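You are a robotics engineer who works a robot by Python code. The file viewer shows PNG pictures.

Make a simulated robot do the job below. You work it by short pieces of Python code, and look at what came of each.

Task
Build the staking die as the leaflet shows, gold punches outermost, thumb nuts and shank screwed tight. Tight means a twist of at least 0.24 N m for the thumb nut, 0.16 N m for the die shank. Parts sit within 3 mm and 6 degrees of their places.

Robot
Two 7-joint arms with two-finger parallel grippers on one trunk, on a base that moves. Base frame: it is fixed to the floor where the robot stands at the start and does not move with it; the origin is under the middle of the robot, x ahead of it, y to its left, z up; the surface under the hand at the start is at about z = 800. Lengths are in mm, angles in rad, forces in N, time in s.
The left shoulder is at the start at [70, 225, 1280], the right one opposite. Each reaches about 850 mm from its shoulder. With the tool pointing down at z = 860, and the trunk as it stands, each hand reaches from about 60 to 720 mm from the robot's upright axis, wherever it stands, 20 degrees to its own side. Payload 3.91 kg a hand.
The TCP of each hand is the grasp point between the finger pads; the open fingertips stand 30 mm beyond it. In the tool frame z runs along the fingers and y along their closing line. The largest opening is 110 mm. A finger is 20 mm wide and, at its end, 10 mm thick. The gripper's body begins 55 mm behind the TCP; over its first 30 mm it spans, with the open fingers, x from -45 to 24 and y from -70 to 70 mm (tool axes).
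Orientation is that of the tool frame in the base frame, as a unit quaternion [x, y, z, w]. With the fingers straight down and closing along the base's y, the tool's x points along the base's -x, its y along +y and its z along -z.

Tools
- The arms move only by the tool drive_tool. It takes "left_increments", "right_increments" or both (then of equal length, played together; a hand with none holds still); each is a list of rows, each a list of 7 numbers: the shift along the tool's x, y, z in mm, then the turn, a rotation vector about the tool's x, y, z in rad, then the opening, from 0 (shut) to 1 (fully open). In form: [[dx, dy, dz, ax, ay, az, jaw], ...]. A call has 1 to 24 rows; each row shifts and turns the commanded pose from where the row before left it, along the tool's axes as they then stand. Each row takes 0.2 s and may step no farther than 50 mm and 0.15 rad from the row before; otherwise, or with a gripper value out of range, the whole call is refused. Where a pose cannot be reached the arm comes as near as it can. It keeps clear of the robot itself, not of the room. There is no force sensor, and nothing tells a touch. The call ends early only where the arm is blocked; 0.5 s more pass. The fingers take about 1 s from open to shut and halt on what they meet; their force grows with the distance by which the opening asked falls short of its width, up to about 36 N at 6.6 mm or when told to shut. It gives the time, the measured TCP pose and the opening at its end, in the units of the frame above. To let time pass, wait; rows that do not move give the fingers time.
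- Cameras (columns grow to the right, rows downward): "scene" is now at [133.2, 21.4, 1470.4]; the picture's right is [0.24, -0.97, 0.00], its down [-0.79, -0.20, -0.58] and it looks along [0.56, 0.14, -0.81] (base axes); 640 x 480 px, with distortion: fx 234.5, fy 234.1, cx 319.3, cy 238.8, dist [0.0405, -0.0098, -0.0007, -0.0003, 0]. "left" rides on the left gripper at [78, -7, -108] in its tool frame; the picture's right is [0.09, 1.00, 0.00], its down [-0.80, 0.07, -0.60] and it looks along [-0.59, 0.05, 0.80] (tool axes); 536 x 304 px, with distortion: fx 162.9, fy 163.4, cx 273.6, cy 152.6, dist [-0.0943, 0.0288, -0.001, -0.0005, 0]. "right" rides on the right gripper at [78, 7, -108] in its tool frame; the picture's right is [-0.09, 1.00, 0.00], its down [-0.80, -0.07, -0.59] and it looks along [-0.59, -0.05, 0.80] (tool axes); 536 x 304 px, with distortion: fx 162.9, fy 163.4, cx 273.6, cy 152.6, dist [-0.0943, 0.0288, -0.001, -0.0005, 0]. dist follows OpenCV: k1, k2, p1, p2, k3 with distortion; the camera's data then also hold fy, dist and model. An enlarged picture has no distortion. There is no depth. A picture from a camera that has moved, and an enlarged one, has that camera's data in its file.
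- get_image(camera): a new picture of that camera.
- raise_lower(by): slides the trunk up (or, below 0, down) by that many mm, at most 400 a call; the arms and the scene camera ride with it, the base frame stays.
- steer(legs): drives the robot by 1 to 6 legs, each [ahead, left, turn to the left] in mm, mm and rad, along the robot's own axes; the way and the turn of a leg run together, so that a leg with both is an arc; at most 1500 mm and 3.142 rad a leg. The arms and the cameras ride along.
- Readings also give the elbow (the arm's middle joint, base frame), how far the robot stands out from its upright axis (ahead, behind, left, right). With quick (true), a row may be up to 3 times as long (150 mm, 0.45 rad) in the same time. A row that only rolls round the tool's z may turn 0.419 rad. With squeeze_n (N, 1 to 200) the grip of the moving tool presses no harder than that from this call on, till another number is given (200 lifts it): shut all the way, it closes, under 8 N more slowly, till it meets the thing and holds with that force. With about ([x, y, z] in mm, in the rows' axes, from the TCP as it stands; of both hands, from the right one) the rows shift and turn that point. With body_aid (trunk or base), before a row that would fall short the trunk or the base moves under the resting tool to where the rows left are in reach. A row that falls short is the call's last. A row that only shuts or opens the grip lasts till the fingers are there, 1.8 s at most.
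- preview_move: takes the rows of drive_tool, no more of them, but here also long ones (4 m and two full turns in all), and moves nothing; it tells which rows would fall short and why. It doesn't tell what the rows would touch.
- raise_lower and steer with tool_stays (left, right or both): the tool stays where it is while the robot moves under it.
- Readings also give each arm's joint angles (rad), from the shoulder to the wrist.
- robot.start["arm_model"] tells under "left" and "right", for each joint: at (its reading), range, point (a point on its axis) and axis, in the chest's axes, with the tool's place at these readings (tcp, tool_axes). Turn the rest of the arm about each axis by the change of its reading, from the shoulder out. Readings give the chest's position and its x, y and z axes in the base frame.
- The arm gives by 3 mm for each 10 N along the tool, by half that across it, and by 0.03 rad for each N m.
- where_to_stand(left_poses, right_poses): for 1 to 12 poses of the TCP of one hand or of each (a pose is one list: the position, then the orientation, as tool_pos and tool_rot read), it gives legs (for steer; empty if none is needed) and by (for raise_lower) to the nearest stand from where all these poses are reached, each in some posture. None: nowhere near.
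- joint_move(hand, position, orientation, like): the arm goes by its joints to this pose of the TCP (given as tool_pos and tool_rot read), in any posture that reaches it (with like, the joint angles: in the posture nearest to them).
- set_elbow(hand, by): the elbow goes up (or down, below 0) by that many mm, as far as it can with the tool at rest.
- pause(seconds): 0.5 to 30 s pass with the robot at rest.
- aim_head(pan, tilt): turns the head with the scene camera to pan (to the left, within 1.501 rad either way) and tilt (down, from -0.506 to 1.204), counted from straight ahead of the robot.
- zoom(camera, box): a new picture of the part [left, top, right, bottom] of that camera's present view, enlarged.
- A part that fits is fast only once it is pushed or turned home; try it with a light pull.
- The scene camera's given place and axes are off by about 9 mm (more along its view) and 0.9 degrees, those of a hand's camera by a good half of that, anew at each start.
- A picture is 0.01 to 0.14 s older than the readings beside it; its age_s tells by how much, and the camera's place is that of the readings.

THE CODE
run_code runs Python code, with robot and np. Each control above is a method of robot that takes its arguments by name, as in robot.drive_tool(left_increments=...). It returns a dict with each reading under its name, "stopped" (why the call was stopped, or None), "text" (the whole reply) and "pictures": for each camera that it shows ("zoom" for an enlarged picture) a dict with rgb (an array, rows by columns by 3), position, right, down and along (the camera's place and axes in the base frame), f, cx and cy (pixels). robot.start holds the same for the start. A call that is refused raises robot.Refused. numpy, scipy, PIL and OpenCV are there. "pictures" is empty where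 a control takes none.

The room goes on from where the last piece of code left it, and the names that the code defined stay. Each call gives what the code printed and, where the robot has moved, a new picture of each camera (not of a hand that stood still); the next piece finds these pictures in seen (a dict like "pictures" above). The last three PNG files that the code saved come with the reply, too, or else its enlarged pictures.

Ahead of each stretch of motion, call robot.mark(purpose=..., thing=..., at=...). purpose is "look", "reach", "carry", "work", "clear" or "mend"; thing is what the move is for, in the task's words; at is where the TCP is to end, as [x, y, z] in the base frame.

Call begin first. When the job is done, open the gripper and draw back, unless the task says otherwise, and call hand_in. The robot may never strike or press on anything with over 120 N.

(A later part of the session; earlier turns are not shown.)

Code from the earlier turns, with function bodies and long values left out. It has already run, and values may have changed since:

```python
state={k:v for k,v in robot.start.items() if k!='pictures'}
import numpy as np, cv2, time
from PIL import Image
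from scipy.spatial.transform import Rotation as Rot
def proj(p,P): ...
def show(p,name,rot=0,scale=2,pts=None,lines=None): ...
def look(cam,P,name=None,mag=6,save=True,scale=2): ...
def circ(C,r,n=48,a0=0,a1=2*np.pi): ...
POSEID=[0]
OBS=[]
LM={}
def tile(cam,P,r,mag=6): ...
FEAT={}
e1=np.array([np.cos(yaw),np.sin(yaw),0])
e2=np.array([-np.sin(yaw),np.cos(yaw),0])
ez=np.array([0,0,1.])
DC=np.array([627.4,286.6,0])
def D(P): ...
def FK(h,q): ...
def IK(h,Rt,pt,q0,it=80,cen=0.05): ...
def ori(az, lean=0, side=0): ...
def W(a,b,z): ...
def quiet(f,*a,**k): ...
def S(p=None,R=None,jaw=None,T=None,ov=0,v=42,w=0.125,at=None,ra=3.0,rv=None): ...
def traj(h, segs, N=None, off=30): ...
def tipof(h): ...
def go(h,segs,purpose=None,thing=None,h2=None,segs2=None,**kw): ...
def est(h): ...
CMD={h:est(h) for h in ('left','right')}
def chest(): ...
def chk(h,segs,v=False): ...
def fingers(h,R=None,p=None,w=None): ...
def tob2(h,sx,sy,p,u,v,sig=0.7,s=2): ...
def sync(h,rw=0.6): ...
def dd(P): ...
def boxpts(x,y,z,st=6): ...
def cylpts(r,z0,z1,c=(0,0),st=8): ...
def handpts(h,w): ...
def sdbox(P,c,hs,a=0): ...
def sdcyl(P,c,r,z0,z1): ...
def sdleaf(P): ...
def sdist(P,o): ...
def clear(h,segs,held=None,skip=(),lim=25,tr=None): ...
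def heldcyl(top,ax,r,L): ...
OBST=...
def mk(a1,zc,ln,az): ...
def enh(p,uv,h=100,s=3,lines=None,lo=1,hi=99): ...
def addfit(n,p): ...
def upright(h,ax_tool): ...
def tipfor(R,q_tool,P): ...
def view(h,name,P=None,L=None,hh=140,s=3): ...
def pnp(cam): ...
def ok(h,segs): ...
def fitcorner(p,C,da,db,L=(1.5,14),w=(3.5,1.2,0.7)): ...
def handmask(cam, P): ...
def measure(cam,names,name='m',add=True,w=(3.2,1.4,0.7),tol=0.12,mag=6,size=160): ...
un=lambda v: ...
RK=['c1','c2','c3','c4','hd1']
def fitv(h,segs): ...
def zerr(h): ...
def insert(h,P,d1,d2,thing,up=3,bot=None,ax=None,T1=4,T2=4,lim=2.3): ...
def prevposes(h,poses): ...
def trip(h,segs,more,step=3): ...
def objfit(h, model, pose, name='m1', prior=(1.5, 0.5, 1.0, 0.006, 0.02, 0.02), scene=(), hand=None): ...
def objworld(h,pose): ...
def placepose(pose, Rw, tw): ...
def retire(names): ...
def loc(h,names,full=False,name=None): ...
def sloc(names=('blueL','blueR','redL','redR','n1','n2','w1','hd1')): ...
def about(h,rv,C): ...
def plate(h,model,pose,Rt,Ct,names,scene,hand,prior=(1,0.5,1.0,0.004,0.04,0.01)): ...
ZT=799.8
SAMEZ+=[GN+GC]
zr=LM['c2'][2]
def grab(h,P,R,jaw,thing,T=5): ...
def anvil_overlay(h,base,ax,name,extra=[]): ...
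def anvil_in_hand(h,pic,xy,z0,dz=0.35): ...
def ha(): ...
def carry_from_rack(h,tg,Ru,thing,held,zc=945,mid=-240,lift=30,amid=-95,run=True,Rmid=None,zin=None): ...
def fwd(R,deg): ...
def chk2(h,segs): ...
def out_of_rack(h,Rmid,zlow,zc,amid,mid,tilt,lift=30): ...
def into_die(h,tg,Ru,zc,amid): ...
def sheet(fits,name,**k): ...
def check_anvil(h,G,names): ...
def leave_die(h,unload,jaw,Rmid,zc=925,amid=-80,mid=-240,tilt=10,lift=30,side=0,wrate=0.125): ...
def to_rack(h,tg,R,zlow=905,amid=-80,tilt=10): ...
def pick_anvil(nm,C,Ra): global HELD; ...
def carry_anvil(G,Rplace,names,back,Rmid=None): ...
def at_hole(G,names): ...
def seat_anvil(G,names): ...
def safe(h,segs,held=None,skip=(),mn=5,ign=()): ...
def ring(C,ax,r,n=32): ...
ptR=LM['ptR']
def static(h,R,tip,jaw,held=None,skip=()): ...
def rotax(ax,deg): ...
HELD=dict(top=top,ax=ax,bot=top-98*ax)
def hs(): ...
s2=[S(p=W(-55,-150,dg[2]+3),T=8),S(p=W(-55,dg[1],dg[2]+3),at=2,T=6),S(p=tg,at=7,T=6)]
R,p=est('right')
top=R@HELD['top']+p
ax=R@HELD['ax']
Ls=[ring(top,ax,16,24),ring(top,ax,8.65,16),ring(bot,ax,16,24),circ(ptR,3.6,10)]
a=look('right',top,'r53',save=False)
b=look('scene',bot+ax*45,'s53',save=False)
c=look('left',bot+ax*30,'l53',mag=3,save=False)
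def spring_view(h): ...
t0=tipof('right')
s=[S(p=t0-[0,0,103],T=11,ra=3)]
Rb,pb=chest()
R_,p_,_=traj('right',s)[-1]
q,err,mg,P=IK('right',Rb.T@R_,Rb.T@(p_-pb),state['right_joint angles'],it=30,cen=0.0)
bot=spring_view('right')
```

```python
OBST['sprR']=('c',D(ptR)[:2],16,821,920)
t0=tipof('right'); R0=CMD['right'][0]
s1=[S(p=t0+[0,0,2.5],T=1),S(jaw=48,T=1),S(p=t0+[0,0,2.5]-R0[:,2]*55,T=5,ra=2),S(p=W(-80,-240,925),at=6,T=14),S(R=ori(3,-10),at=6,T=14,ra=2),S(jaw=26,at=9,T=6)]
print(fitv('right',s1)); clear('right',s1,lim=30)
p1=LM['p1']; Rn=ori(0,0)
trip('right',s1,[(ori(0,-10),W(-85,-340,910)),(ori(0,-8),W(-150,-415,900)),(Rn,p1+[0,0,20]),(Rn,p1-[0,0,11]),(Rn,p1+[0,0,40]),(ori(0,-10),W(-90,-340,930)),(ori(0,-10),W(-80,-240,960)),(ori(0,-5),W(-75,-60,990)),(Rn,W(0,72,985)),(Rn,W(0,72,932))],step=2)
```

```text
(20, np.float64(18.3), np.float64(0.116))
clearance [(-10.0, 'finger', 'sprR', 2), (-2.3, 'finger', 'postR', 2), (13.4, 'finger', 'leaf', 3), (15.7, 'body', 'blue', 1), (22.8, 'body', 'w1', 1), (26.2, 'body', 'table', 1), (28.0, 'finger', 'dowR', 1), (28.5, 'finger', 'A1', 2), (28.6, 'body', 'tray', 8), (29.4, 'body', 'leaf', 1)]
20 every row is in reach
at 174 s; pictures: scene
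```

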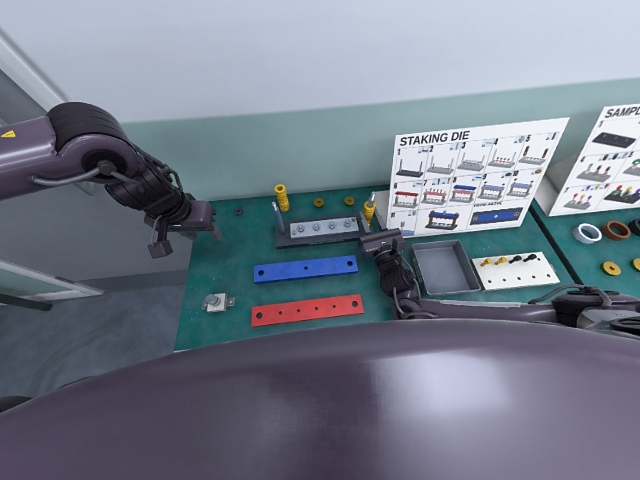

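```python
s1=[S(p=t0+[0,0,2.5],T=1),S(jaw=48,T=1),S(p=t0+[0,0,6]-R0[:,2]*55,T=5,ra=2),S(p=W(-80,-240,925),at=6.5,T=14),S(R=ori(3,-10),at=5,T=16,ra=2),S(jaw=26,at=9,T=6)]
go('right',safe('right',s1,mn=9),'clear','spring'); print(D(state['right_elbow']))
s2=to_rack('right',np.r_[p1[:2],866],Rn,zlow=910); print(chk2('right',s2))
trip('right',s2,[(Rn,p1-[0,0,11]),(Rn,p1+[0,0,40]),(ori(0,-10),W(-90,-340,930)),(ori(0,-10),W(-80,-240,960)),(ori(0,-5),W(-75,-60,990)),(Rn,W(0,72,985)),(Rn,W(0,72,932))],step=2)
go('right',safe('right',s2,mn=9),'reach','gold punch')
quiet(sloc); F=measure('scene',['spr2'],None)
b=look('scene',W(0,-110,880),'s57',scale=1.4,save=False); show(b,'a',scale=1.4,lines=[circ(np.r_[ptR[:2],919.6],16),circ(np.r_[ptR[:2],821.6],16)])
```

```text
(21, np.float64(18.4), np.float64(0.099)) [(-10.0, 'finger', 'sprR', 2), (-2.3, 'finger', 'postR', 2), (13.5, 'finger', 'leaf', 3), (15.7, 'body', 'blue', 1)]
#56 t=179.3 right tip [ -79.  -240.1  925.7] err [ 0.8 -0.1  0.7] rot [ 1. -5. -3.] w 25.9 q [ 0.93  1.23 -1.05  2.11 -1.46 -0.35 -0.83]
[-325.22 -456.22 1214.8 ]
(np.float64(0.04), 0, np.float64(0.12), array([ 0.88,  1.65, -1.32,  1.89, -1.14, -0.09, -1.34]))
14 every row is in reach
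(14, np.float64(31.0), np.float64(0.048)) [(15.2, 'finger', 'p1', 14), (17.2, 'finger', 'p2', 14)]
#57 t=182.9 right tip [-172.4 -427.6  867.5] err [ 1.2 -0.1  1.5] rot [ 2.  0. -1.] w 25.9 q [ 0.74  1.67 -1.19  1.91 -1.12 -0.07 -1.34]
s spr2    [108.51 121.4  900.17] d [-0.01 -0.01] r 8.68 med 0.09
at 183 s; pictures: scene, right, a.png
```

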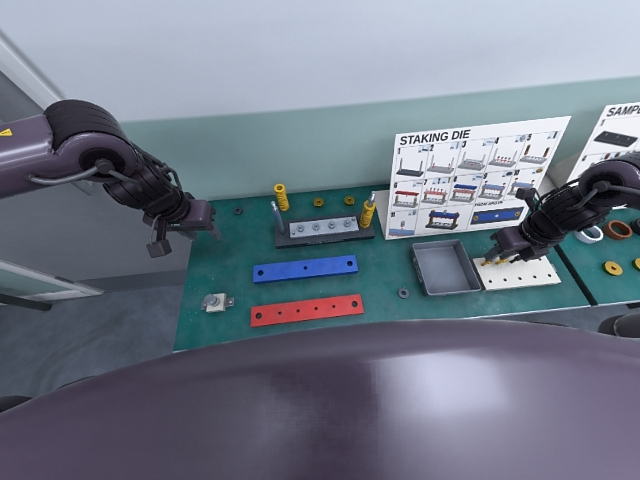

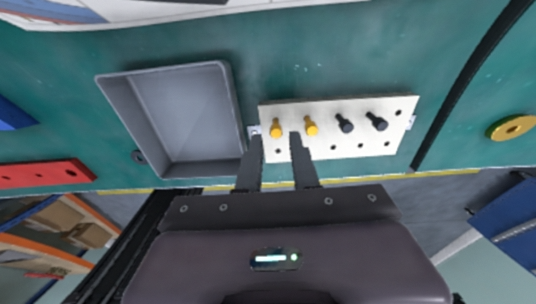

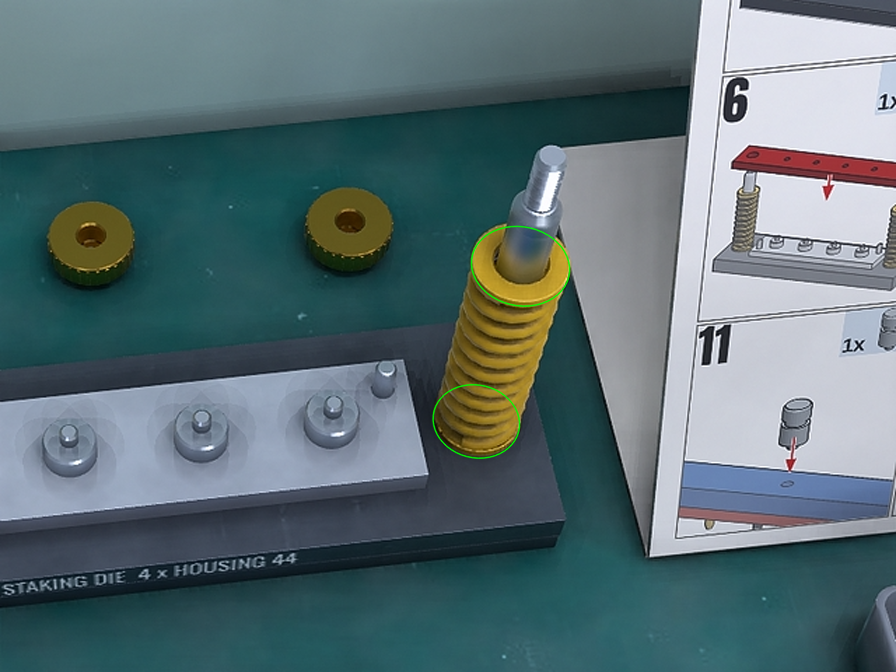

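```python
OBST['sprR']=('c',D(ptR)[:2],16,821,922); sp=LM['spr2']; OBST['spr2']=('c',D(sp)[:2],16,800,900.5)
quiet(loc,'left',['blueL','blueC','blueR','w2','bFL','n1']); sync('left',0.7)
Rs=ori(178,8); t0=tipof('left')
s=[S(p=np.r_[sp[:2],t0[2]],R=Rs,jaw=48,T=12),S(p=sp+[0,0,22],at=7,T=6)]
print(chk2('left',s)); go('left',safe('left',s,mn=9),'reach','spring')
R,p=loc('left',['spr2','n1','n2','w2','bBL','bFL'],name='m1')
a=look('left',sp,'l58',mag=4,save=False); show(a,'a',lines=[circ(sp,16),circ(sp,8.65),circ(np.r_[sp[:2],800],16)]+fingers('left'),scale=1.5)
```

```text
(np.float64(0.2), 0, np.float64(0.12), array([ 1.68,  0.22, -2.01,  1.17, -1.14,  0.15,  2.53]))
(13, np.float64(27.9), np.float64(0.007)) []
#58 t=186.7 left tip [107.1 121.1 925.7] err [-1.3 -0.5  3.5] rot [5. 4. 2.] w 47.4 q [ 1.67  0.24 -1.96  1.19 -1.18  0.11  2.52]
pnp left [ 1.1   0.28 -0.61] [ 1.46 -0.91  4.53] cost 3.2 4
loc ['w2', 'bBL', 'spr2', 'n1'] bad ['n2'] tip [107.84 121.28 924.75] vs cmd [-0.68 -0.13  2.58] rot [4.2 2.4 3.2]
at 187 s; pictures: scene, left, m1.png, a.png
```

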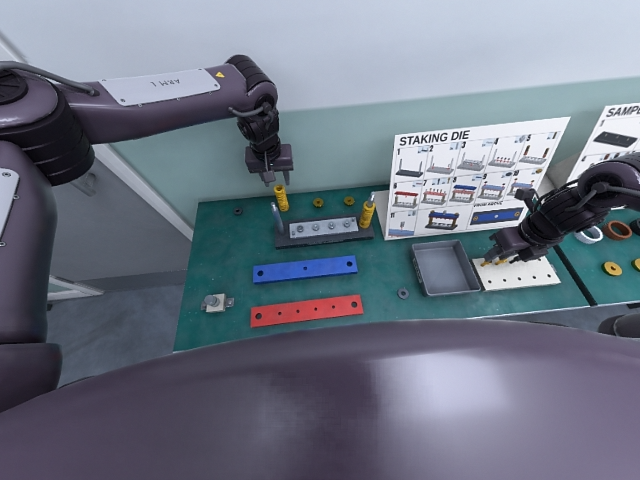

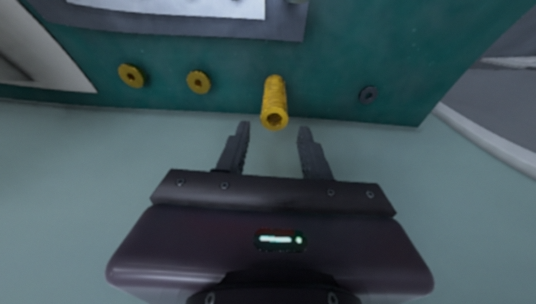

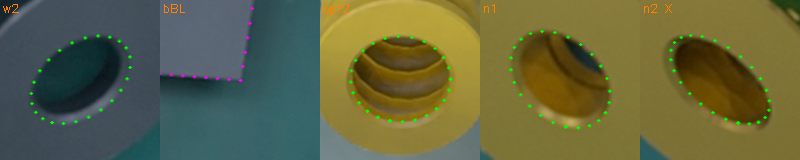

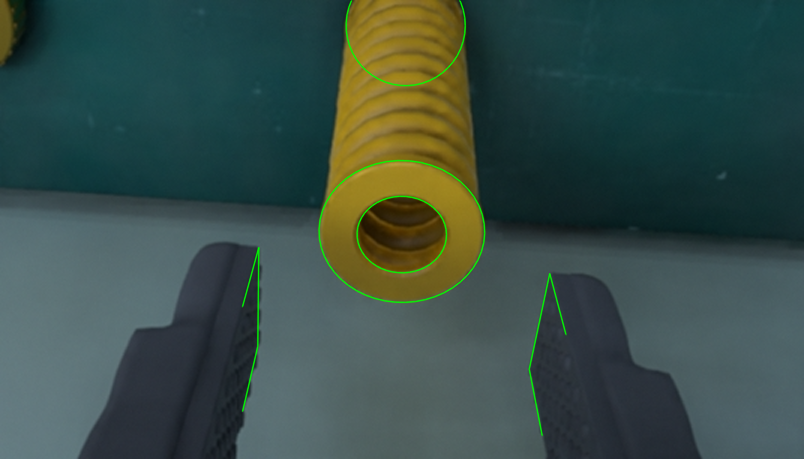

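```python
sync('left',1.0)
s=[S(p=sp-[0,0,18],R=Rs,T=6,jaw=44,ra=2),S(jaw=0,T=1)]
go('left',safe('left',s,skip=('spr2',),mn=9),'reach','spring')
R,p=loc('left',['spr2','n1','w2','bBL'])
ax=R.T@ez; ax[1]=0; ax=un(ax); top=R.T@(sp-p); print(top,ax); top[1]=0
HELD=dict(top=top,ax=ax,bot=top-100*ax); retire(['spr2']); OBST.pop('spr2'); sync('left',0.7)
def hs():
    ax=HELD['ax']; return np.vstack([ring(HELD['top']-ax*t,ax,16,16) for t in np.linspace(0,100,14)])
ptL=LM['ptL']; Ru=upright('left',ax); tg=tipfor(Ru,HELD['bot'],ptL+[0,0,10]); t0=tipof('left')
s=[S(p=np.r_[t0[:2],tg[2]+3],T=11),S(p=W(55,D(tg)[1],tg[2]+3),at=3,T=8),S(p=tg,R=Ru,at=9,T=6)]
print(chk2('left',s)); go('left',safe('left',s,hs(),skip=('table',),mn=9),'carry','spring')
R,p=loc('left',['n1','n2','w2','bBL','bFL','blueL'])
quiet(sloc); top=R@HELD['top']+p; ax=R@HELD['ax']; bot=top-100*ax
print('bottom vs stud',D(bot)-D(ptL),D(DC+ax*1000))
Ls=[ring(top,ax,16,24),ring(top,ax,8.65,16),ring(bot,ax,16,24),circ(ptL,3.6,10)]
a=look('left',top-ax*40,'ra',mag=3.5,save=False); b=look('scene',bot+ax*10,'sa',save=False)
Image.fromarray(np.hstack([enh(a,proj(a,top-ax*40),140,2,Ls),enh(b,proj(b,bot+ax*5),70,4,Ls)])).save('f.png')
```

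```text
(7, np.float64(10.6), np.float64(0.001)) [(16.7, 'cam', 'postL', 6)]
#59 t=188.9 left tip [109.1 120.6 881.9] err [ 0.6 -0.7 -0.3] rot [-4. -1. -1.] w 31.2 q [ 1.62  0.22 -2.02  1.16 -1.09  0.1   2.52]
pnp left [ 1.29 -0.77 -0.17] [3.55 3.98 4.29] cost 7.0 4
loc ['spr2', 'n1', 'w2', 'bBL'] bad [] tip [108.49 121.55 882.11] vs cmd [-0.03  0.14 -0.06] rot [1.1 3.7 4.2]
[-2.48 -0.11 12.11] [-0.14  0.   -0.99]
(np.float64(0.13), 14, np.float64(0.07), array([ 2.15,  0.43, -2.01,  1.8 , -1.23,  0.34,  2.87]))
(15, np.float64(26.0), np.float64(0.0)) [(11.9, 'held', 'postL', 14), (17.9, 'cam', 'postL', 1)]
#60 t=192.2 left tip [  -2.9  129.1 1068.4] err [-2.   1.2 -0. ] rot [-2. -4. -3.] w 31.2 q [ 2.12  0.46 -1.96  1.82 -1.28  0.3   2.88]
pnp left [ 0.23  0.19 -0.61] [2.16 0.43 1.53] cost 2.9 4
loc ['n1', 'bFL', 'n2', 'bBL'] bad ['w2'] tip [  -1.94  129.8  1067.58] vs cmd [-0.91  1.87 -0.81] rot [-0.3 -5.5 -1.5]
bottom vs stud [-0.46  1.78  9.19] [ -5.41   1.16 999.98]
at 192 s; pictures: scene, left, f.png
```

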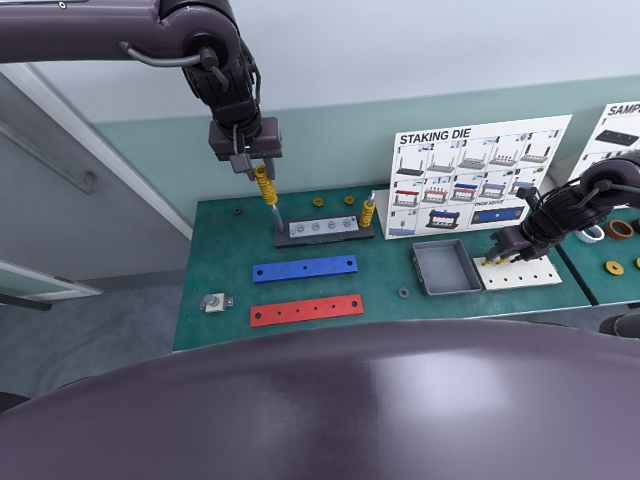

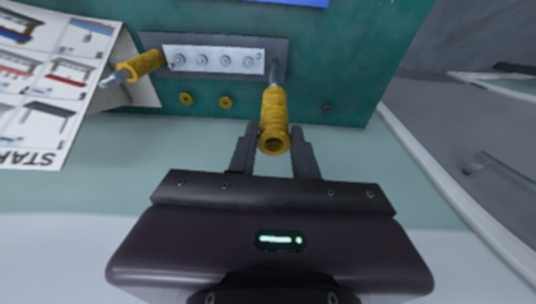

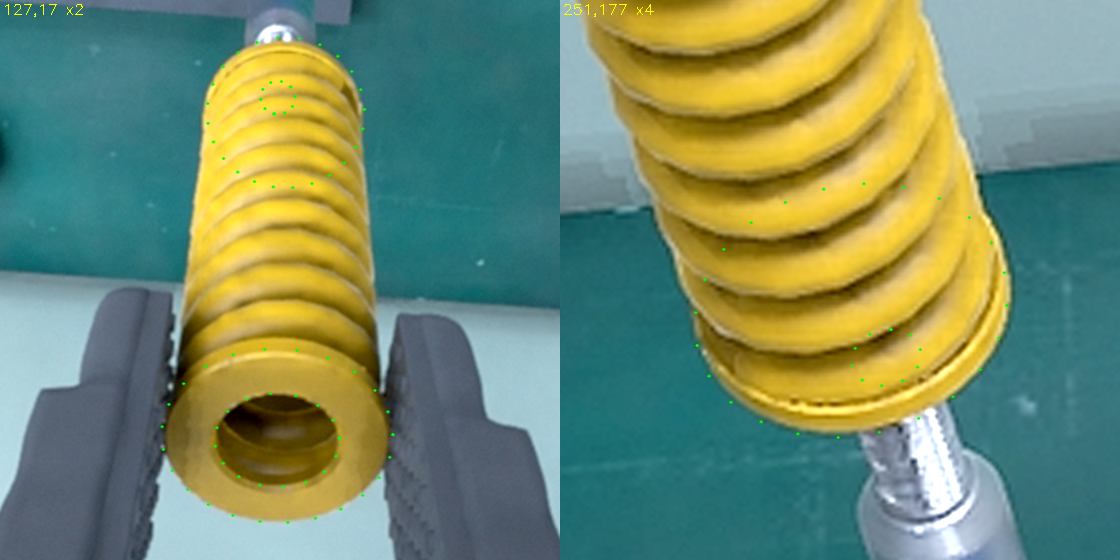

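```python
sync('left',0.8); HELD['bot']=HELD['bot']+[-0.3,-0.4,0]; Ru=upright('left',HELD['ax'])
s=[S(p=tipfor(Ru,HELD['bot'],ptL+[0,0,3]),R=Ru,T=3),S(p=tipfor(Ru,HELD['bot'],ptL-[0,0,55]),T=7,ra=2,ov=1)]
go('left',safe('left',s,hs(),skip=('postL',)),'carry','spring'); z=zerr('left'); print('zerr',z)
R,p=loc('left',['n1','n2','bBL','bFL']); print(D(R@HELD['bot']+p),D(R@HELD['top']+p))
assert z<2.2
s=[S(p=tipfor(Ru,HELD['bot'],np.r_[ptL[:2],821.0]),T=11,ra=3)]
go('left',safe('left',s,hs(),ign=[('held','postL'),('held','base'),('finger','postL')],mn=6),'carry','spring'); print('zerr',zerr('left'))
R,p=loc('left',['n1','n2','bBL','w2']); print(D(R@HELD['bot']+p),D(R@HELD['top']+p))
b=look('scene',np.r_[ptL[:2],880],'sa',save=False); show(b,'a',scale=1.3,lines=[circ(np.r_[ptL[:2],821.6],16)])
```

```text
(9, np.float64(11.6), np.float64(0.002)) []
#61 t=194.3 left tip [  -1.5  127.9 1002.5] err [-0.3 -0.4 -0.9] rot [-2. -4. -2.] w 31.2 q [ 2.    0.44 -2.02  1.82 -1.18  0.17  2.9 ]
zerr -0.5319114118969992
pnp left [ 0.12  0.14 -0.58] [2.65 1.25 1.32] cost 0.9 3
loc ['bFL', 'n1', 'n2'] bad ['bBL'] tip [  -1.69  128.59 1002.5 ] vs cmd [-0.38  0.25 -0.86] rot [-0.2 -4.3  0.4]
[ -1.03 128.11 920.6 ] [  -1.74  128.6  1020.56]
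(11, np.float64(12.6), np.float64(0.0)) [(-0.0, 'held', 'base', 11), (6.8, 'finger', 'postL', 11), (7.1, 'held', 'postL', 1), (8.5, 'held', 'grey', 9), (12.8, 'body', 'postL', 11), (17.5, 'held', 'dowL', 8), (21.0, 'held', 'table', 11)]
#62 t=196.7 left tip [ -2.9 128.9 904.1] err [-1.6  0.7  1.2] rot [-4. -2. -4.] w 31.2 q [ 1.71  0.43 -2.01  1.72 -1.13 -0.06  2.81]
zerr 1.1646576593656164
pnp left [ 0.17  0.16 -0.05] [ 0.54 -0.37  1.73] cost 0.6 3
loc ['n1', 'n2', 'w2'] bad ['bBL'] tip [ -2.2  128.61 904.05] vs cmd [-0.89  0.27  1.14] rot [-3.6 -1.9 -2.1]
[ -1.78 127.88 822.14] [ -2.19 128.68 922.1 ]
at 197 s; pictures: scene, left, a.png
```

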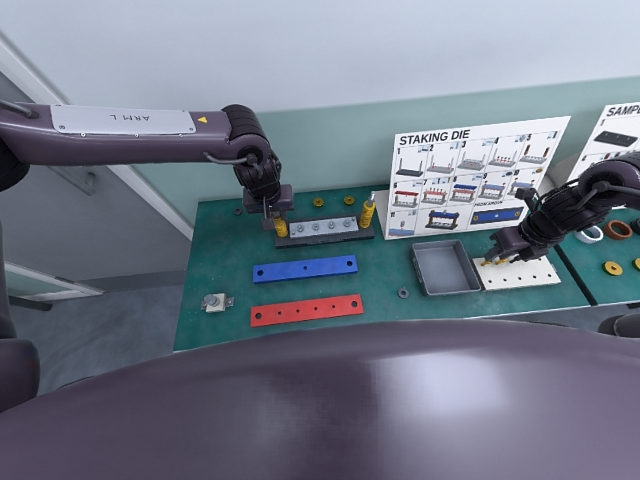

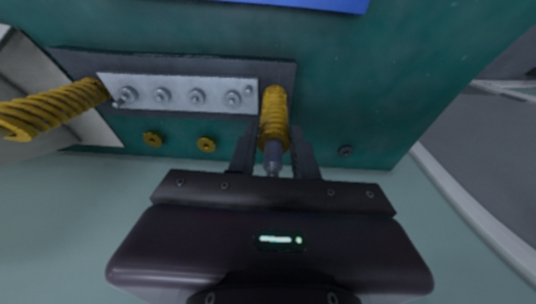

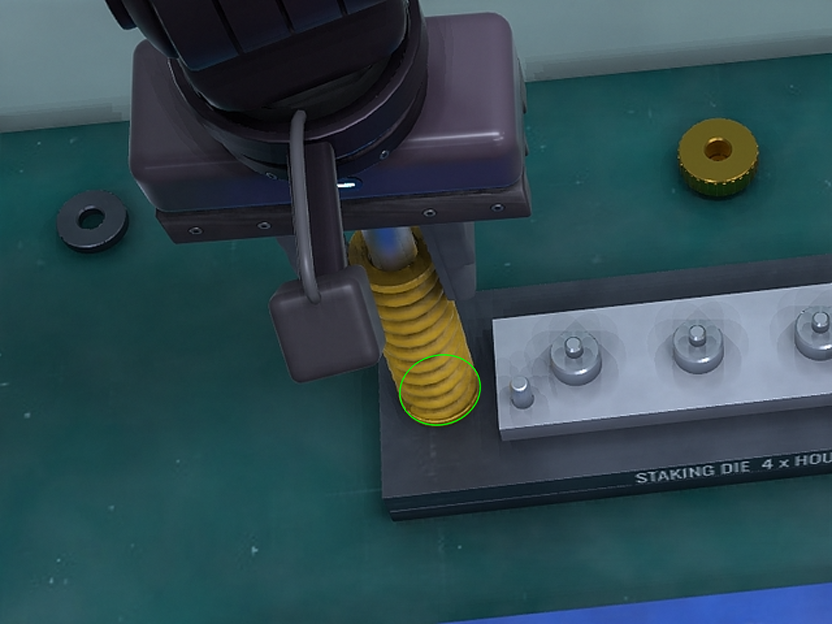

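```python
OBST['sprL']=('c',D(ptL)[:2],16,821,922)
RN=['redL','r1','r2','r3','r4','redR']
rc=np.mean([LM[n] for n in RN],0); ra_=un(LM['redR']-LM['redL']); ra_[2]=0; raz=np.degrees(np.arctan2(-ra_@e2,-ra_@e1)); print(D(rc),raz,[round(float((LM[n]-rc)@ra_),2) for n in RN])
OBST['red']=('b',np.r_[D(rc)[:2],805.7],(25,150,6),np.radians(raz-90))
Rr=ori(raz,0); t0=tipof('left'); d0=D(t0); pre=np.r_[rc[:2],850]
s=[S(p=t0+[0,0,1.2],T=1),S(jaw=66,T=1),S(p=W(-60,d0[1],t0[2]+28),T=5,ra=2),S(p=np.r_[rc[:2],t0[2]+28],at=5,T=13),S(R=Rr,at=6,T=14,ra=1.5),S(p=pre,at=12,T=9)]
print(chk2('left',s))
trip('left',s,[(Rr,np.r_[rc[:2],801]),(Rr,np.r_[rc[:2],870]),(Rr,W(-150,40,930)),(ori(90,0),W(-80,0,990)),(ori(90,0),W(0,0,990)),(ori(90,0),W(0,0,920))])
go('left',safe('left',s,mn=9),'reach','red plate')
R,p=loc('left',RN+['blueL','blueC','blueR','w1'],full=True,name='m1')
rc=np.mean([LM[n] for n in RN],0); ra_=un(LM['redR']-LM['redL']); ra_[2]=0; rb_=np.cross(ez,ra_)
a=look('left',rc-ra_*30,'ra',mag=2,save=False); show(a,'a',scale=1.5,lines=[np.array([rc+ra_*x+rb_*y for x,y in ((-90,-25),(150,-25),(150,25),(-90,25))])])
```

```text
[-240.41   74.1   811.64] 90.06703784974466 [-127.98, -72.02, -23.98, 23.99, 72.01, 127.98]
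(np.float64(0.06), 6, np.float64(0.09), array([ 1.64,  0.16, -2.15,  2.16, -1.05, -0.24,  1.92]))
13 every row is in reach
(21, np.float64(21.7), np.float64(0.123)) [(-8.1, 'finger', 'sprL', 2), (-0.6, 'finger', 'postL', 2), (13.1, 'body', 'postL', 1)]
#63 t=201.6 left tip [-242.4   73.8  850.7] err [-1.9 -0.2  0.7] rot [-4.  1. -2.] w 66.3 q [ 1.67  0.15 -2.14  2.19 -1.04 -0.23  1.95]
pnp left [ 0.57 -0.86  0.7 ] [-1.57 -2.12  1.96] cost 2.4 5
loc ['r1', 'r2', 'r3', 'r4', 'blueC'] bad [] tip [-240.86   75.21  850.75] vs cmd [-0.45  1.11  0.75] rot [-6.3 -3.4 -2.2]
at 202 s; pictures: scene, left, m1.png, a.png
```

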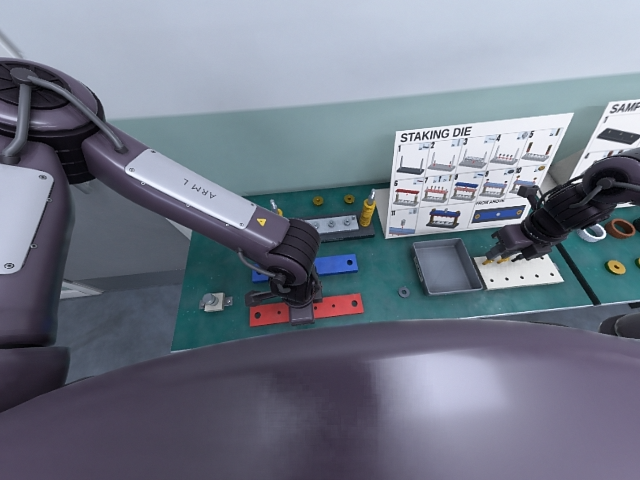

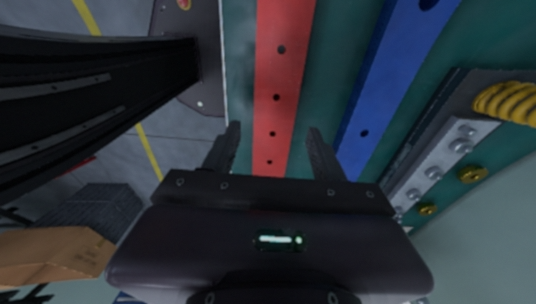

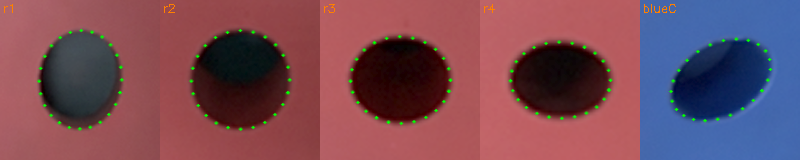

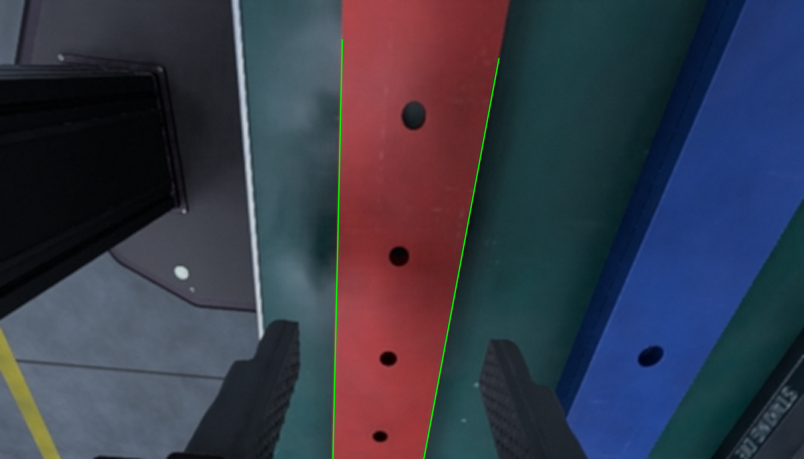

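```python
sync('left',1.0); raz=np.degrees(np.arctan2(-ra_@e2,-ra_@e1)); Rr=ori(raz,0)
grab('left',np.r_[rc[:2],ZT+1.6],Rr,60,'red plate',T=6)
R,p=loc('left',['blueC','blueR','r1','r2','r3'])
OBS[:]=[o for o in OBS if not(o['n'] in RN and o['p']['view']==('left',POSEID[0]))]
RM={n:(np.array([x,0,0.]),dict(r=r_,outer=True)) for n,x,r_ in zip(RN,(-128,-72,-24,24,72,128),(8.27,4.2,4.2,4.2,4.2,8.27))}
Rw=np.stack([ra_,rb_,ez],1); RP=(R.T@Rw,R.T@(rc-p))
RP=objfit('left',RM,RP,None,prior=(1.5,1.5,0.5,0.003,0.003,0.02),hand=['r1','r2','r3']); print(RP[1],state['left_gripper_width'])
retire(RN); OBST.pop('red'); sync('left',0.6)
ptL,ptR=LM['ptL'],LM['ptR']; pc=(ptL+ptR)/2; dv=ptR-ptL; RwP=Rot.from_rotvec([0,0,np.arctan2(dv[1],dv[0])]).as_matrix(); print(np.linalg.norm(dv))
heldR=boxpts((-150,150),(-25,25),(-12,0))@RP[0].T+RP[1]
Rp,tp=placepose(RP,RwP,pc+[0,0,12+9]); t0=tipof('left'); dp=D(tp)
s=[S(p=np.r_[t0[:2],tp[2]+6],T=13,ra=3),S(p=W(-90,dp[1],tp[2]+6),at=4,T=10),S(R=Rp,at=4,T=8),S(p=np.r_[tp[:2],tp[2]+6],at=11,T=8),S(p=tp,at=16,T=4)]
print(chk2('left',s)); go('left',safe('left',s,heldR,skip=('table',),mn=8),'carry','red plate')
RP=plate('left',RM,RP,RwP,pc,['blueC','blueR','blueL','n1','n2','w1','bFR','bFL'],['redL','redR','r1','r4'],['r1','r2','r3'],prior=(1,0.5,1.0,0.004,0.02,0.01))
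```

```text
#64 t=205.1 left tip [-239.4   73.8  800.3] err [ 1.1 -0.5 -1.1] rot [ 3.  3. -3.] w 49.7 q [ 1.55  0.11 -2.22  2.06 -0.98 -0.3   1.86]
pnp left [-0.65 -0.8   0.12] [ 0.38 -4.86  1.43] cost 2.9 4
loc ['blueC', 'r1', 'r2', 'r3'] bad [] tip [-240.48   74.14  801.58] vs cmd [-0.06 -0.02  0.18] rot [ 1.  -0.9 -2.4]
obj shift [-0.03  0.01  0.12] rot [-0.   -0.47 -0.69] res [('lr1', [0.01, 0.0]), ('lr2', [-0.03, 0.01]), ('lr3', [0.02, -0.01])] bad []
[ 0.05  0.07 19.86] 49.7
255.72951109315153
(np.float64(0.31), 5, np.float64(0.09), array([ 2.  , -0.04, -2.12,  1.41, -1.07,  0.51,  1.46]))
(20, np.float64(30.7), np.float64(0.0)) [(10.4, 'held', 'postL', 20), (10.4, 'held', 'postR', 20)]
#65 t=209.4 left tip [ -1.2  -2.1 987.2] err [-0.1 -2.3 -0.1] rot [ 1.  1. -0.] w 49.7 q [ 1.92 -0.01 -2.    1.38 -1.21  0.41  1.4 ]
pnp left [ 1.33  1.28 -0.4 ] [ 0.08 -0.76  1.27] cost 4.9 4
loc ['blueC', 'blueR', 'n1', 'w1'] bad [] tip [ -0.68  -2.2  986.87] vs cmd [ 0.41 -2.29 -0.43] rot [ 3.   1.6 -0.5]
obj shift [-0.05 -0.02 -0.08] rot [-0.   -0.71  0.51] res [('lr2', [-0.03, -0.03]), ('lr3', [0.01, -0.02]), ('sredL', [0.1, -0.14]), ('sredR', [0.07, -0.09]), ('sr1', [0.12, -0.13]), ('sr4', [0.09, -0.05])] bad ['lr1 X']
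PLATE [ 0.4  -2.27 20.49] rot e1,e2,z [2.52 1.15 0.03]
at 209 s; pictures: scene, left, m1.png
```

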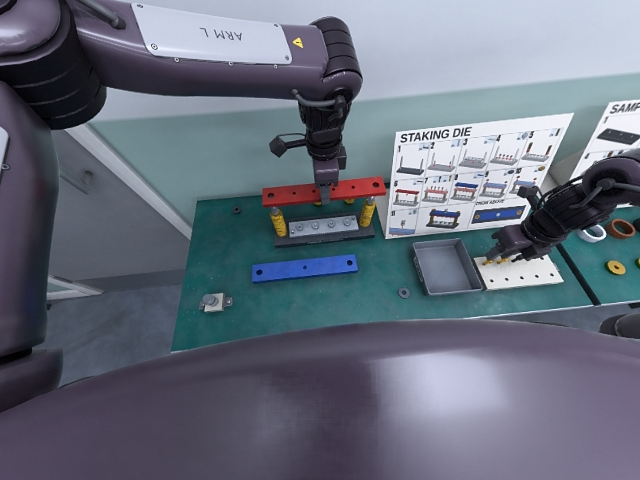

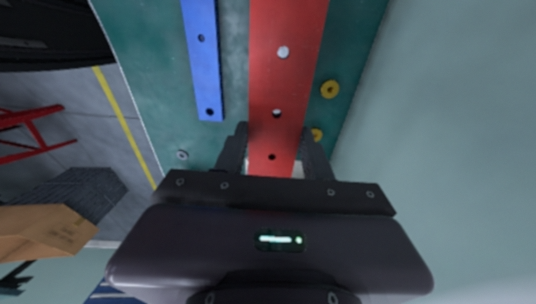

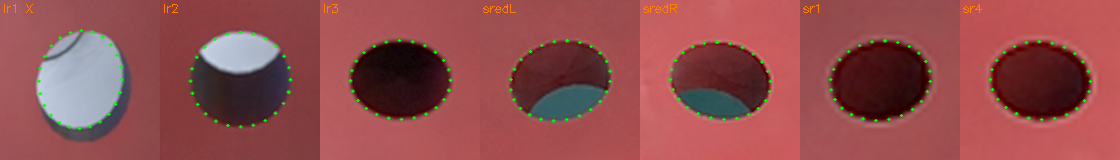

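```python
dc=(LM['holeL']+LM['holeR'])/2; print('pc-dc',D(pc)-D(dc)); F=measure('scene',['bFL','bFR'],None,add=False)
sync('left',1.0)
Rp,tp=placepose(RP,RwP,pc+[0,0,12+2]); _,tq=placepose(RP,RwP,np.r_[pc[:2],954+12])
go('left',[S(p=tp,R=Rp,T=3),S(p=tq,T=5,ra=1.5,ov=0.5)],'carry','red plate')
RP=plate('left',RM,RP,RwP,pc,['blueC','blueR','n1','n2','w1'],['r1','r4'],['r2','r3'],prior=(1,0.5,1.0,0.004,0.02,0.01))
def postviews(h,model,pose,names,r):
    Rw,tw=objworld(h,pose); ims=[]
    for n,pt in zip(names,(LM['ptL'],LM['ptR'])):
        C=Rw@model[n][0]+tw; print(n,'hole vs post',(D(C)-D(pt)).round(2))
        b=tile('scene',C,12); ims.append(enh(b,proj(b,C)-[0,5],48,6,[circ(C,r,24),circ(pt,3.6,12)]))
    Image.fromarray(np.hstack(ims)).save('f.png')
postviews('left',RM,RP,['redL','redR'],8.27)
```

```text
pc-dc [  0.45  -0.08 154.91]
s bFL     [-46.44 152.2  821.59] d [0.06 0.36] r 6.00 med 0.14 
s bFR     [ -46.55 -151.64  821.54] d [-0.23 -0.16] r 6.00 med 0.17 
#66 t=211.2 left tip [ -1.9   0.5 955.4] err [-0.8  0.4 -0.5] rot [1. 1. 0.] w 49.7 q [ 1.86 -0.02 -2.03  1.37 -1.17  0.37  1.4 ]
pnp left [ 0.23  0.13 -0.83] [ 2.28 -0.61  1.89] cost 1.2 3
loc ['blueC', 'blueR', 'n1'] bad [] tip [ -0.51   0.02 956.18] vs cmd [ 0.56 -0.03  0.25] rot [ 4.3  2.  -0. ]
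obj shift [-0.1   0.01  0.13] rot [0.   0.97 0.42] res [('lr2', [-0.03, -0.05]), ('lr3', [0.01, -0.01]), ('sr1', [0.3, -0.45]), ('sr4', [0.32, -0.13])] bad []
PLATE [  0.57   0.02 -10.06] rot e1,e2,z [5.53 1.33 0.38]
redL hole vs post [ 0.53  0.16 -9.36]
redR hole vs post [  0.62  -0.11 -10.76]
at 211 s; pictures: scene, left, m1.png, f.png
```

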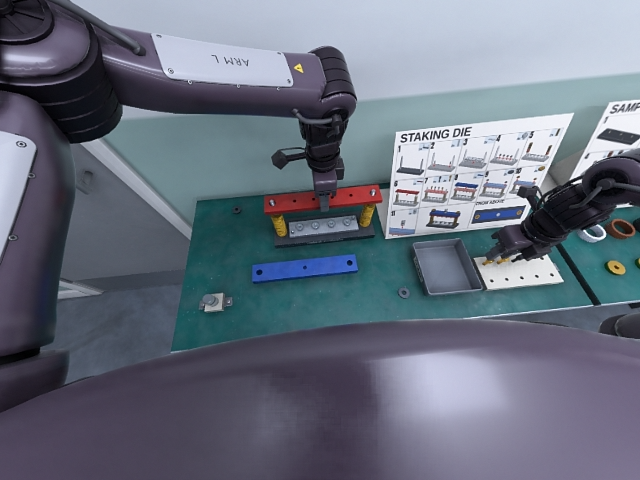

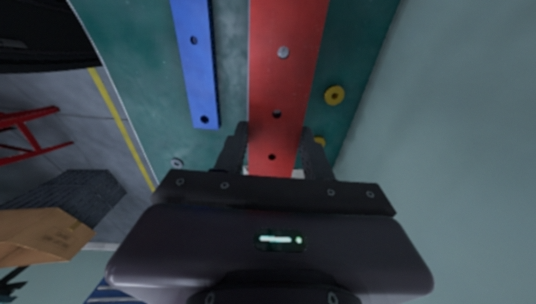

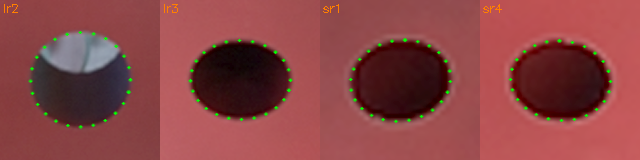

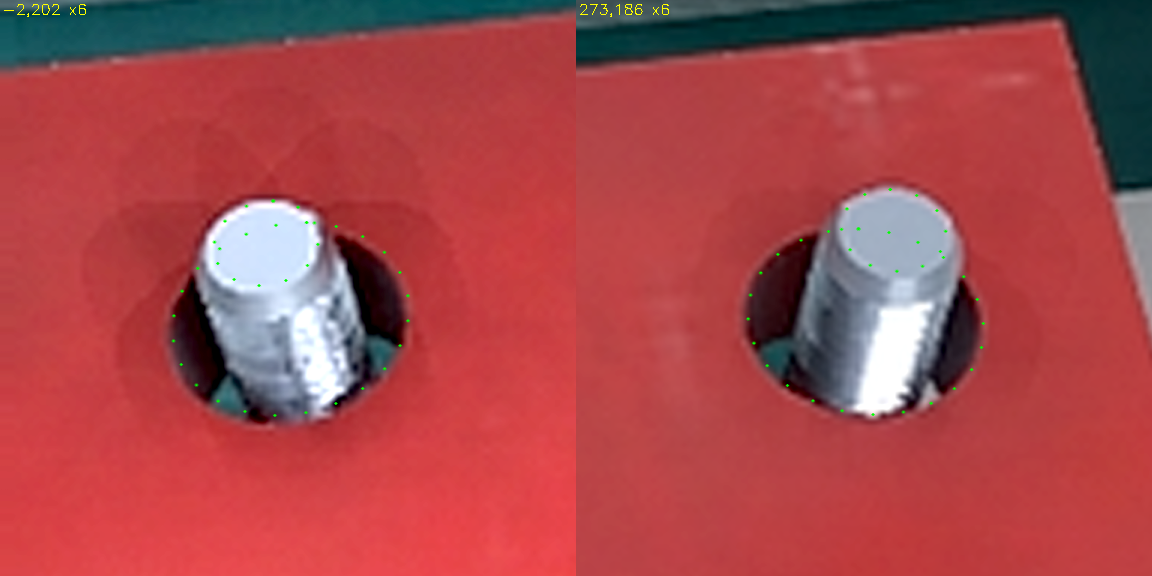

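```python
R1,p1_=about('left',-0.0035*e1,tipof('left')) 
sync0=tipof('left')
go('left',[S(p=sync0-0.4*e1-0.2*e2-[0,0,16],R=R1,T=6,ra=1.5)],'carry','red plate')
RP=plate('left',RM,RP,RwP,pc,['blueC','blueR','n1','n2','w1'],['r1','r4'],['r2','r3'],prior=(1,0.5,1.0,0.004,0.03,0.01))
postviews('left',RM,RP,['redL','redR'],8.27)
```

```text
#67 t=212.6 left tip [ -2.2   1.1 939.7] err [-0.5  1.3 -0.2] rot [-3.  5.  0.] w 49.7 q [ 1.83 -0.02 -2.05  1.37 -1.13  0.35  1.4 ]
pnp left [ 1.19 -0.84 -0.53] [-1.71 -5.23  0.37] cost 3.4 3
loc ['blueC', 'blueR', 'n1'] bad [] tip [ -1.61   0.81 939.69] vs cmd [-0.13  0.96 -0.24] rot [-3.5 -0.7  1.2]
obj shift [0.09 0.05 0.06] rot [-0.    0.5  -0.91] res [('lr2', [0.02, 0.02]), ('lr3', [0.01, 0.04]), ('sr1', [-0.34, 0.48]), ('sr4', [-0.23, 0.39])] bad []
PLATE [ -0.48   0.84 -26.49] rot e1,e2,z [-5.55 -0.14  0.67]
redL hole vs post [ -0.57   0.98 -27.21]
redR hole vs post [ -0.39   0.71 -25.78]
at 213 s; pictures: scene, left, m1.png, f.png
```

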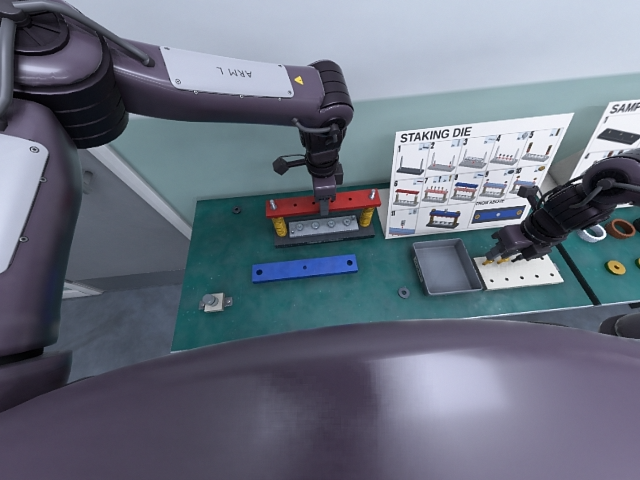

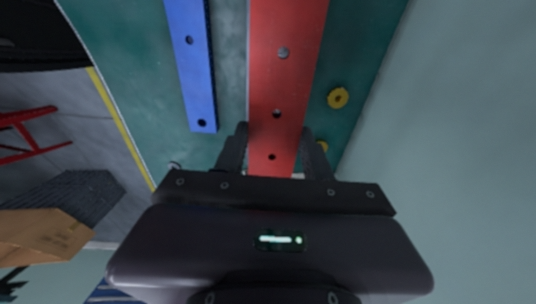

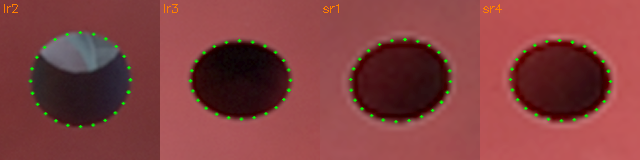

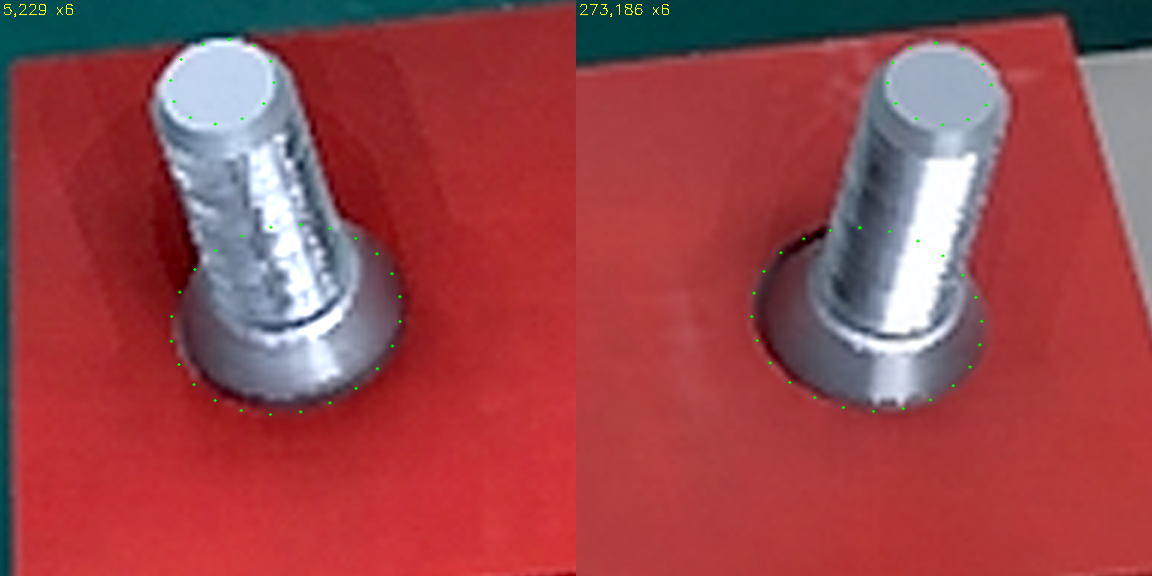

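```python
R1,_=about('left',0.002*e1,tipof('left'))
go('left',[S(p=tipof('left')-0.3*e2-[0,0,18],R=R1,T=6,ra=1.5)],'carry','red plate')
RP=plate('left',RM,RP,RwP,pc,['blueC','blueR','n1','n2','w1'],['r1','r4'],['r2','r3'],prior=(1,0.5,1.0,0.004,0.03,0.01))
Rw,tw=objworld('left',RP); print('top z',tw[2])
b=look('scene',W(0,0,900),'sa',mag=5,scale=1.5)
```

```text
#68 t=214.1 left tip [ -1.6  -0.9 923.5] err [-0.1 -0.5  1.6] rot [1. 2. 2.] w 49.7 q [ 1.8  -0.04 -2.07  1.34 -1.12  0.33  1.4 ]
pnp left [0.71 0.44 0.27] [ 0.25 -1.72  0.57] cost 0.8 3
loc ['blueC', 'blueR', 'n1'] bad [] tip [ -1.29  -0.32 923.58] vs cmd [0.18 0.13 1.64] rot [0.8 1.3 0.8]
obj shift [-0.1  -0.03  0.1 ] rot [0.   2.05 0.6 ] res [('lr2', [-0.0, -0.01]), ('lr3', [0.02, 0.03]), ('sr1', [-0.04, 0.04]), ('sr4', [0.01, 0.2])] bad []
PLATE [ -0.18  -0.26 -42.51] rot e1,e2,z [3.   1.14 0.93]
top z 933.9285458334908
at 214 s; pictures: scene, left, m1.png, sa.png
```

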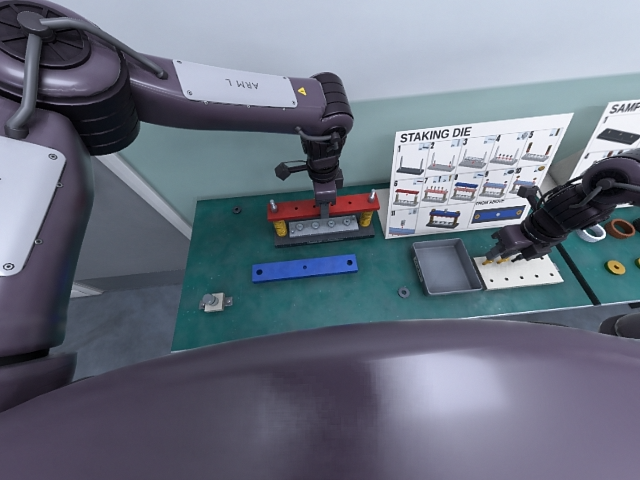

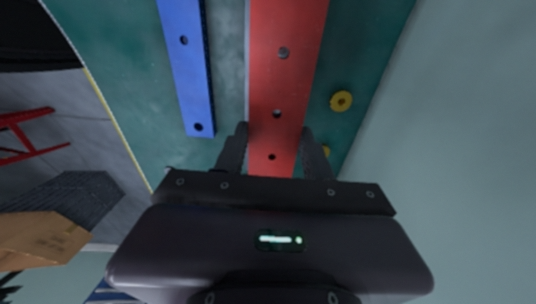

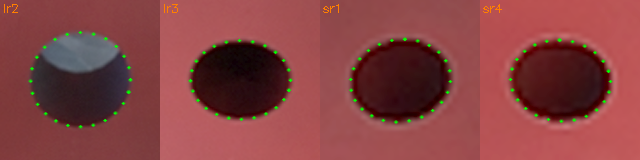

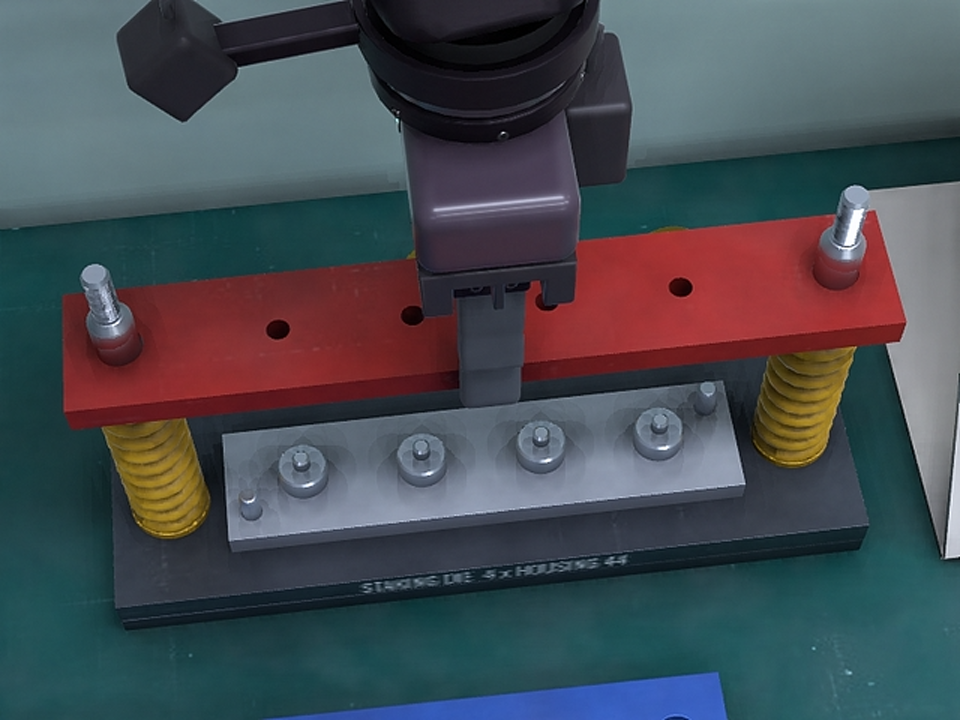

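```python
OBST['red']=('b',(-1,0,928),(25,150,6))
for n in ('r1','r2','r3','r4'): LM['H'+n[1]]=Rw@RM[n][0]+tw; FEAT['H'+n[1]]=dict(r=4.2,outer=True)
HN=['H1','H2','H3','H4']; HC=[]
for n,sx,sy in (('HcFL',-1,-1),('HcFR',1,-1),('HcBL',-1,1),('HcBR',1,1)):
    LM[n]=Rw@np.array([150*sx,25*sy,0])+tw; FEAT[n]=dict(r=6,da=-sx*Rw[:,0],db=-sy*Rw[:,1],sig=0.5); HC.append(n)
SAMEZ.append(HN+HC)
t0=tipof('left'); d0=D(t0)
s=[S(p=t0+[0,0,1.6],T=1),S(jaw=68,T=1),S(p=t0+[0,0,50],T=4,ra=2),S(p=W(-115,d0[1],t0[2]+50),at=5,T=7),S(p=W(-115,280,t0[2]+50),at=8,T=13),S(R=ori(100,0),at=8,T=10)]
go('left',safe('left',s,mn=9),'clear','red plate')
quiet(sloc,('blueL','blueR','blueC','w1','w2','hd2','c1')); F=measure('scene',HN+HC,'m1',w=(1.8,1.0,0.7))
for f in F:
    if f['ok']: LM[f['n']]=f['C']
loc('left',HN+['HcFL','HcBL','blueL','blueC','blueR','w1','w2'])
loc('right',RK,full=True)
for n in HN+HC: print(n,D(LM[n]))
R,p=est('right'); Fs=[]; ims=[]
a=look('right',LM['p1'],'ra',save=False)
p1=LM['p1']; Image.fromarray(enh(a,proj(a,p1-[0,0,10]),140,3,[circ(p1,7,20),circ(p1-[0,0,1],8,24),circ(p1-[0,0,12],8,24),circ(np.r_[p1[:2],zr],4.3,16)])).save('f.png')
```

```text
(21, np.float64(28.8), np.float64(0.025)) [(-5.2, 'finger', 'red', 2)]
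#69 t=219.2 left tip [-115.2  278.7  971.3] err [-0.3 -1.4 -0.6] rot [ 3. -2. -3.] w 67.6 q [ 2.08  1.   -2.17  2.21 -1.28  0.11  1.31]
s H1      [ -1.25  71.81 934.14] d [ 0.01 -0.06] r 4.20 med 0.05 
s H2      [ -1.17  23.83 934.  ] d [ 0.06 -0.05] r 4.20 med 0.04 
s H3      [ -1.1  -24.15 933.86] d [ 0.1  -0.03] r 4.20 med 0.04 
s H4      [ -0.98 -72.17 933.71] d [ 0.19 -0.05] r 4.20 med 0.05 
s HcFL    [-26.36 147.76 934.4 ] d [-0.05 -2.1 ] r 6.00 med 0.34 BAD
s HcFR    [ -25.98 -148.18  933.51] d [0.14 1.96] r 6.00 med 0.12 
s HcBL    [ 23.71 147.78 934.34] d [ 0.02 -2.11] r 6.00 med 0.23 BAD
s HcBR    [  22.71 -148.24  933.46] d [-1.17  1.87] r 6.00 med 0.49 BAD
pnp left [ 0.03  0.15 -0.24] [ 1.43 -0.81 -2.52] cost 0.6 2
loc ['blueL', 'w2'] bad [] tip [-114.32  280.78  971.56] vs cmd [ 0.68  0.78 -0.37] rot [ 2.5 -1.9 -4.3]
pnp right [-0.77 -0.09  0.2 ] [-0.78  0.11  1.68] cost 17.1 9
loc ['c1', 'c2', 'c3', 'c4', 'hd1', 'hd2', 'ha4', 'ha3', 'ha1'] bad [] tip [-172.42 -426.56  867.85] vs cmd [1.15 0.99 1.85] rot [ 1.8 -0.5 -0.5]
H1 [ -1.25  71.81 934.14]
H2 [ -1.17  23.83 934.  ]
H3 [ -1.1  -24.15 933.86]
H4 [ -0.98 -72.17 933.71]
HcFL [-26.31 149.86 934.41]
HcFR [ -25.98 -148.18  933.51]
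HcBL [ 23.69 149.89 934.35]
HcBR [  23.88 -150.11  933.45]
at 219 s; pictures: scene, left, m1.png, f.png
```

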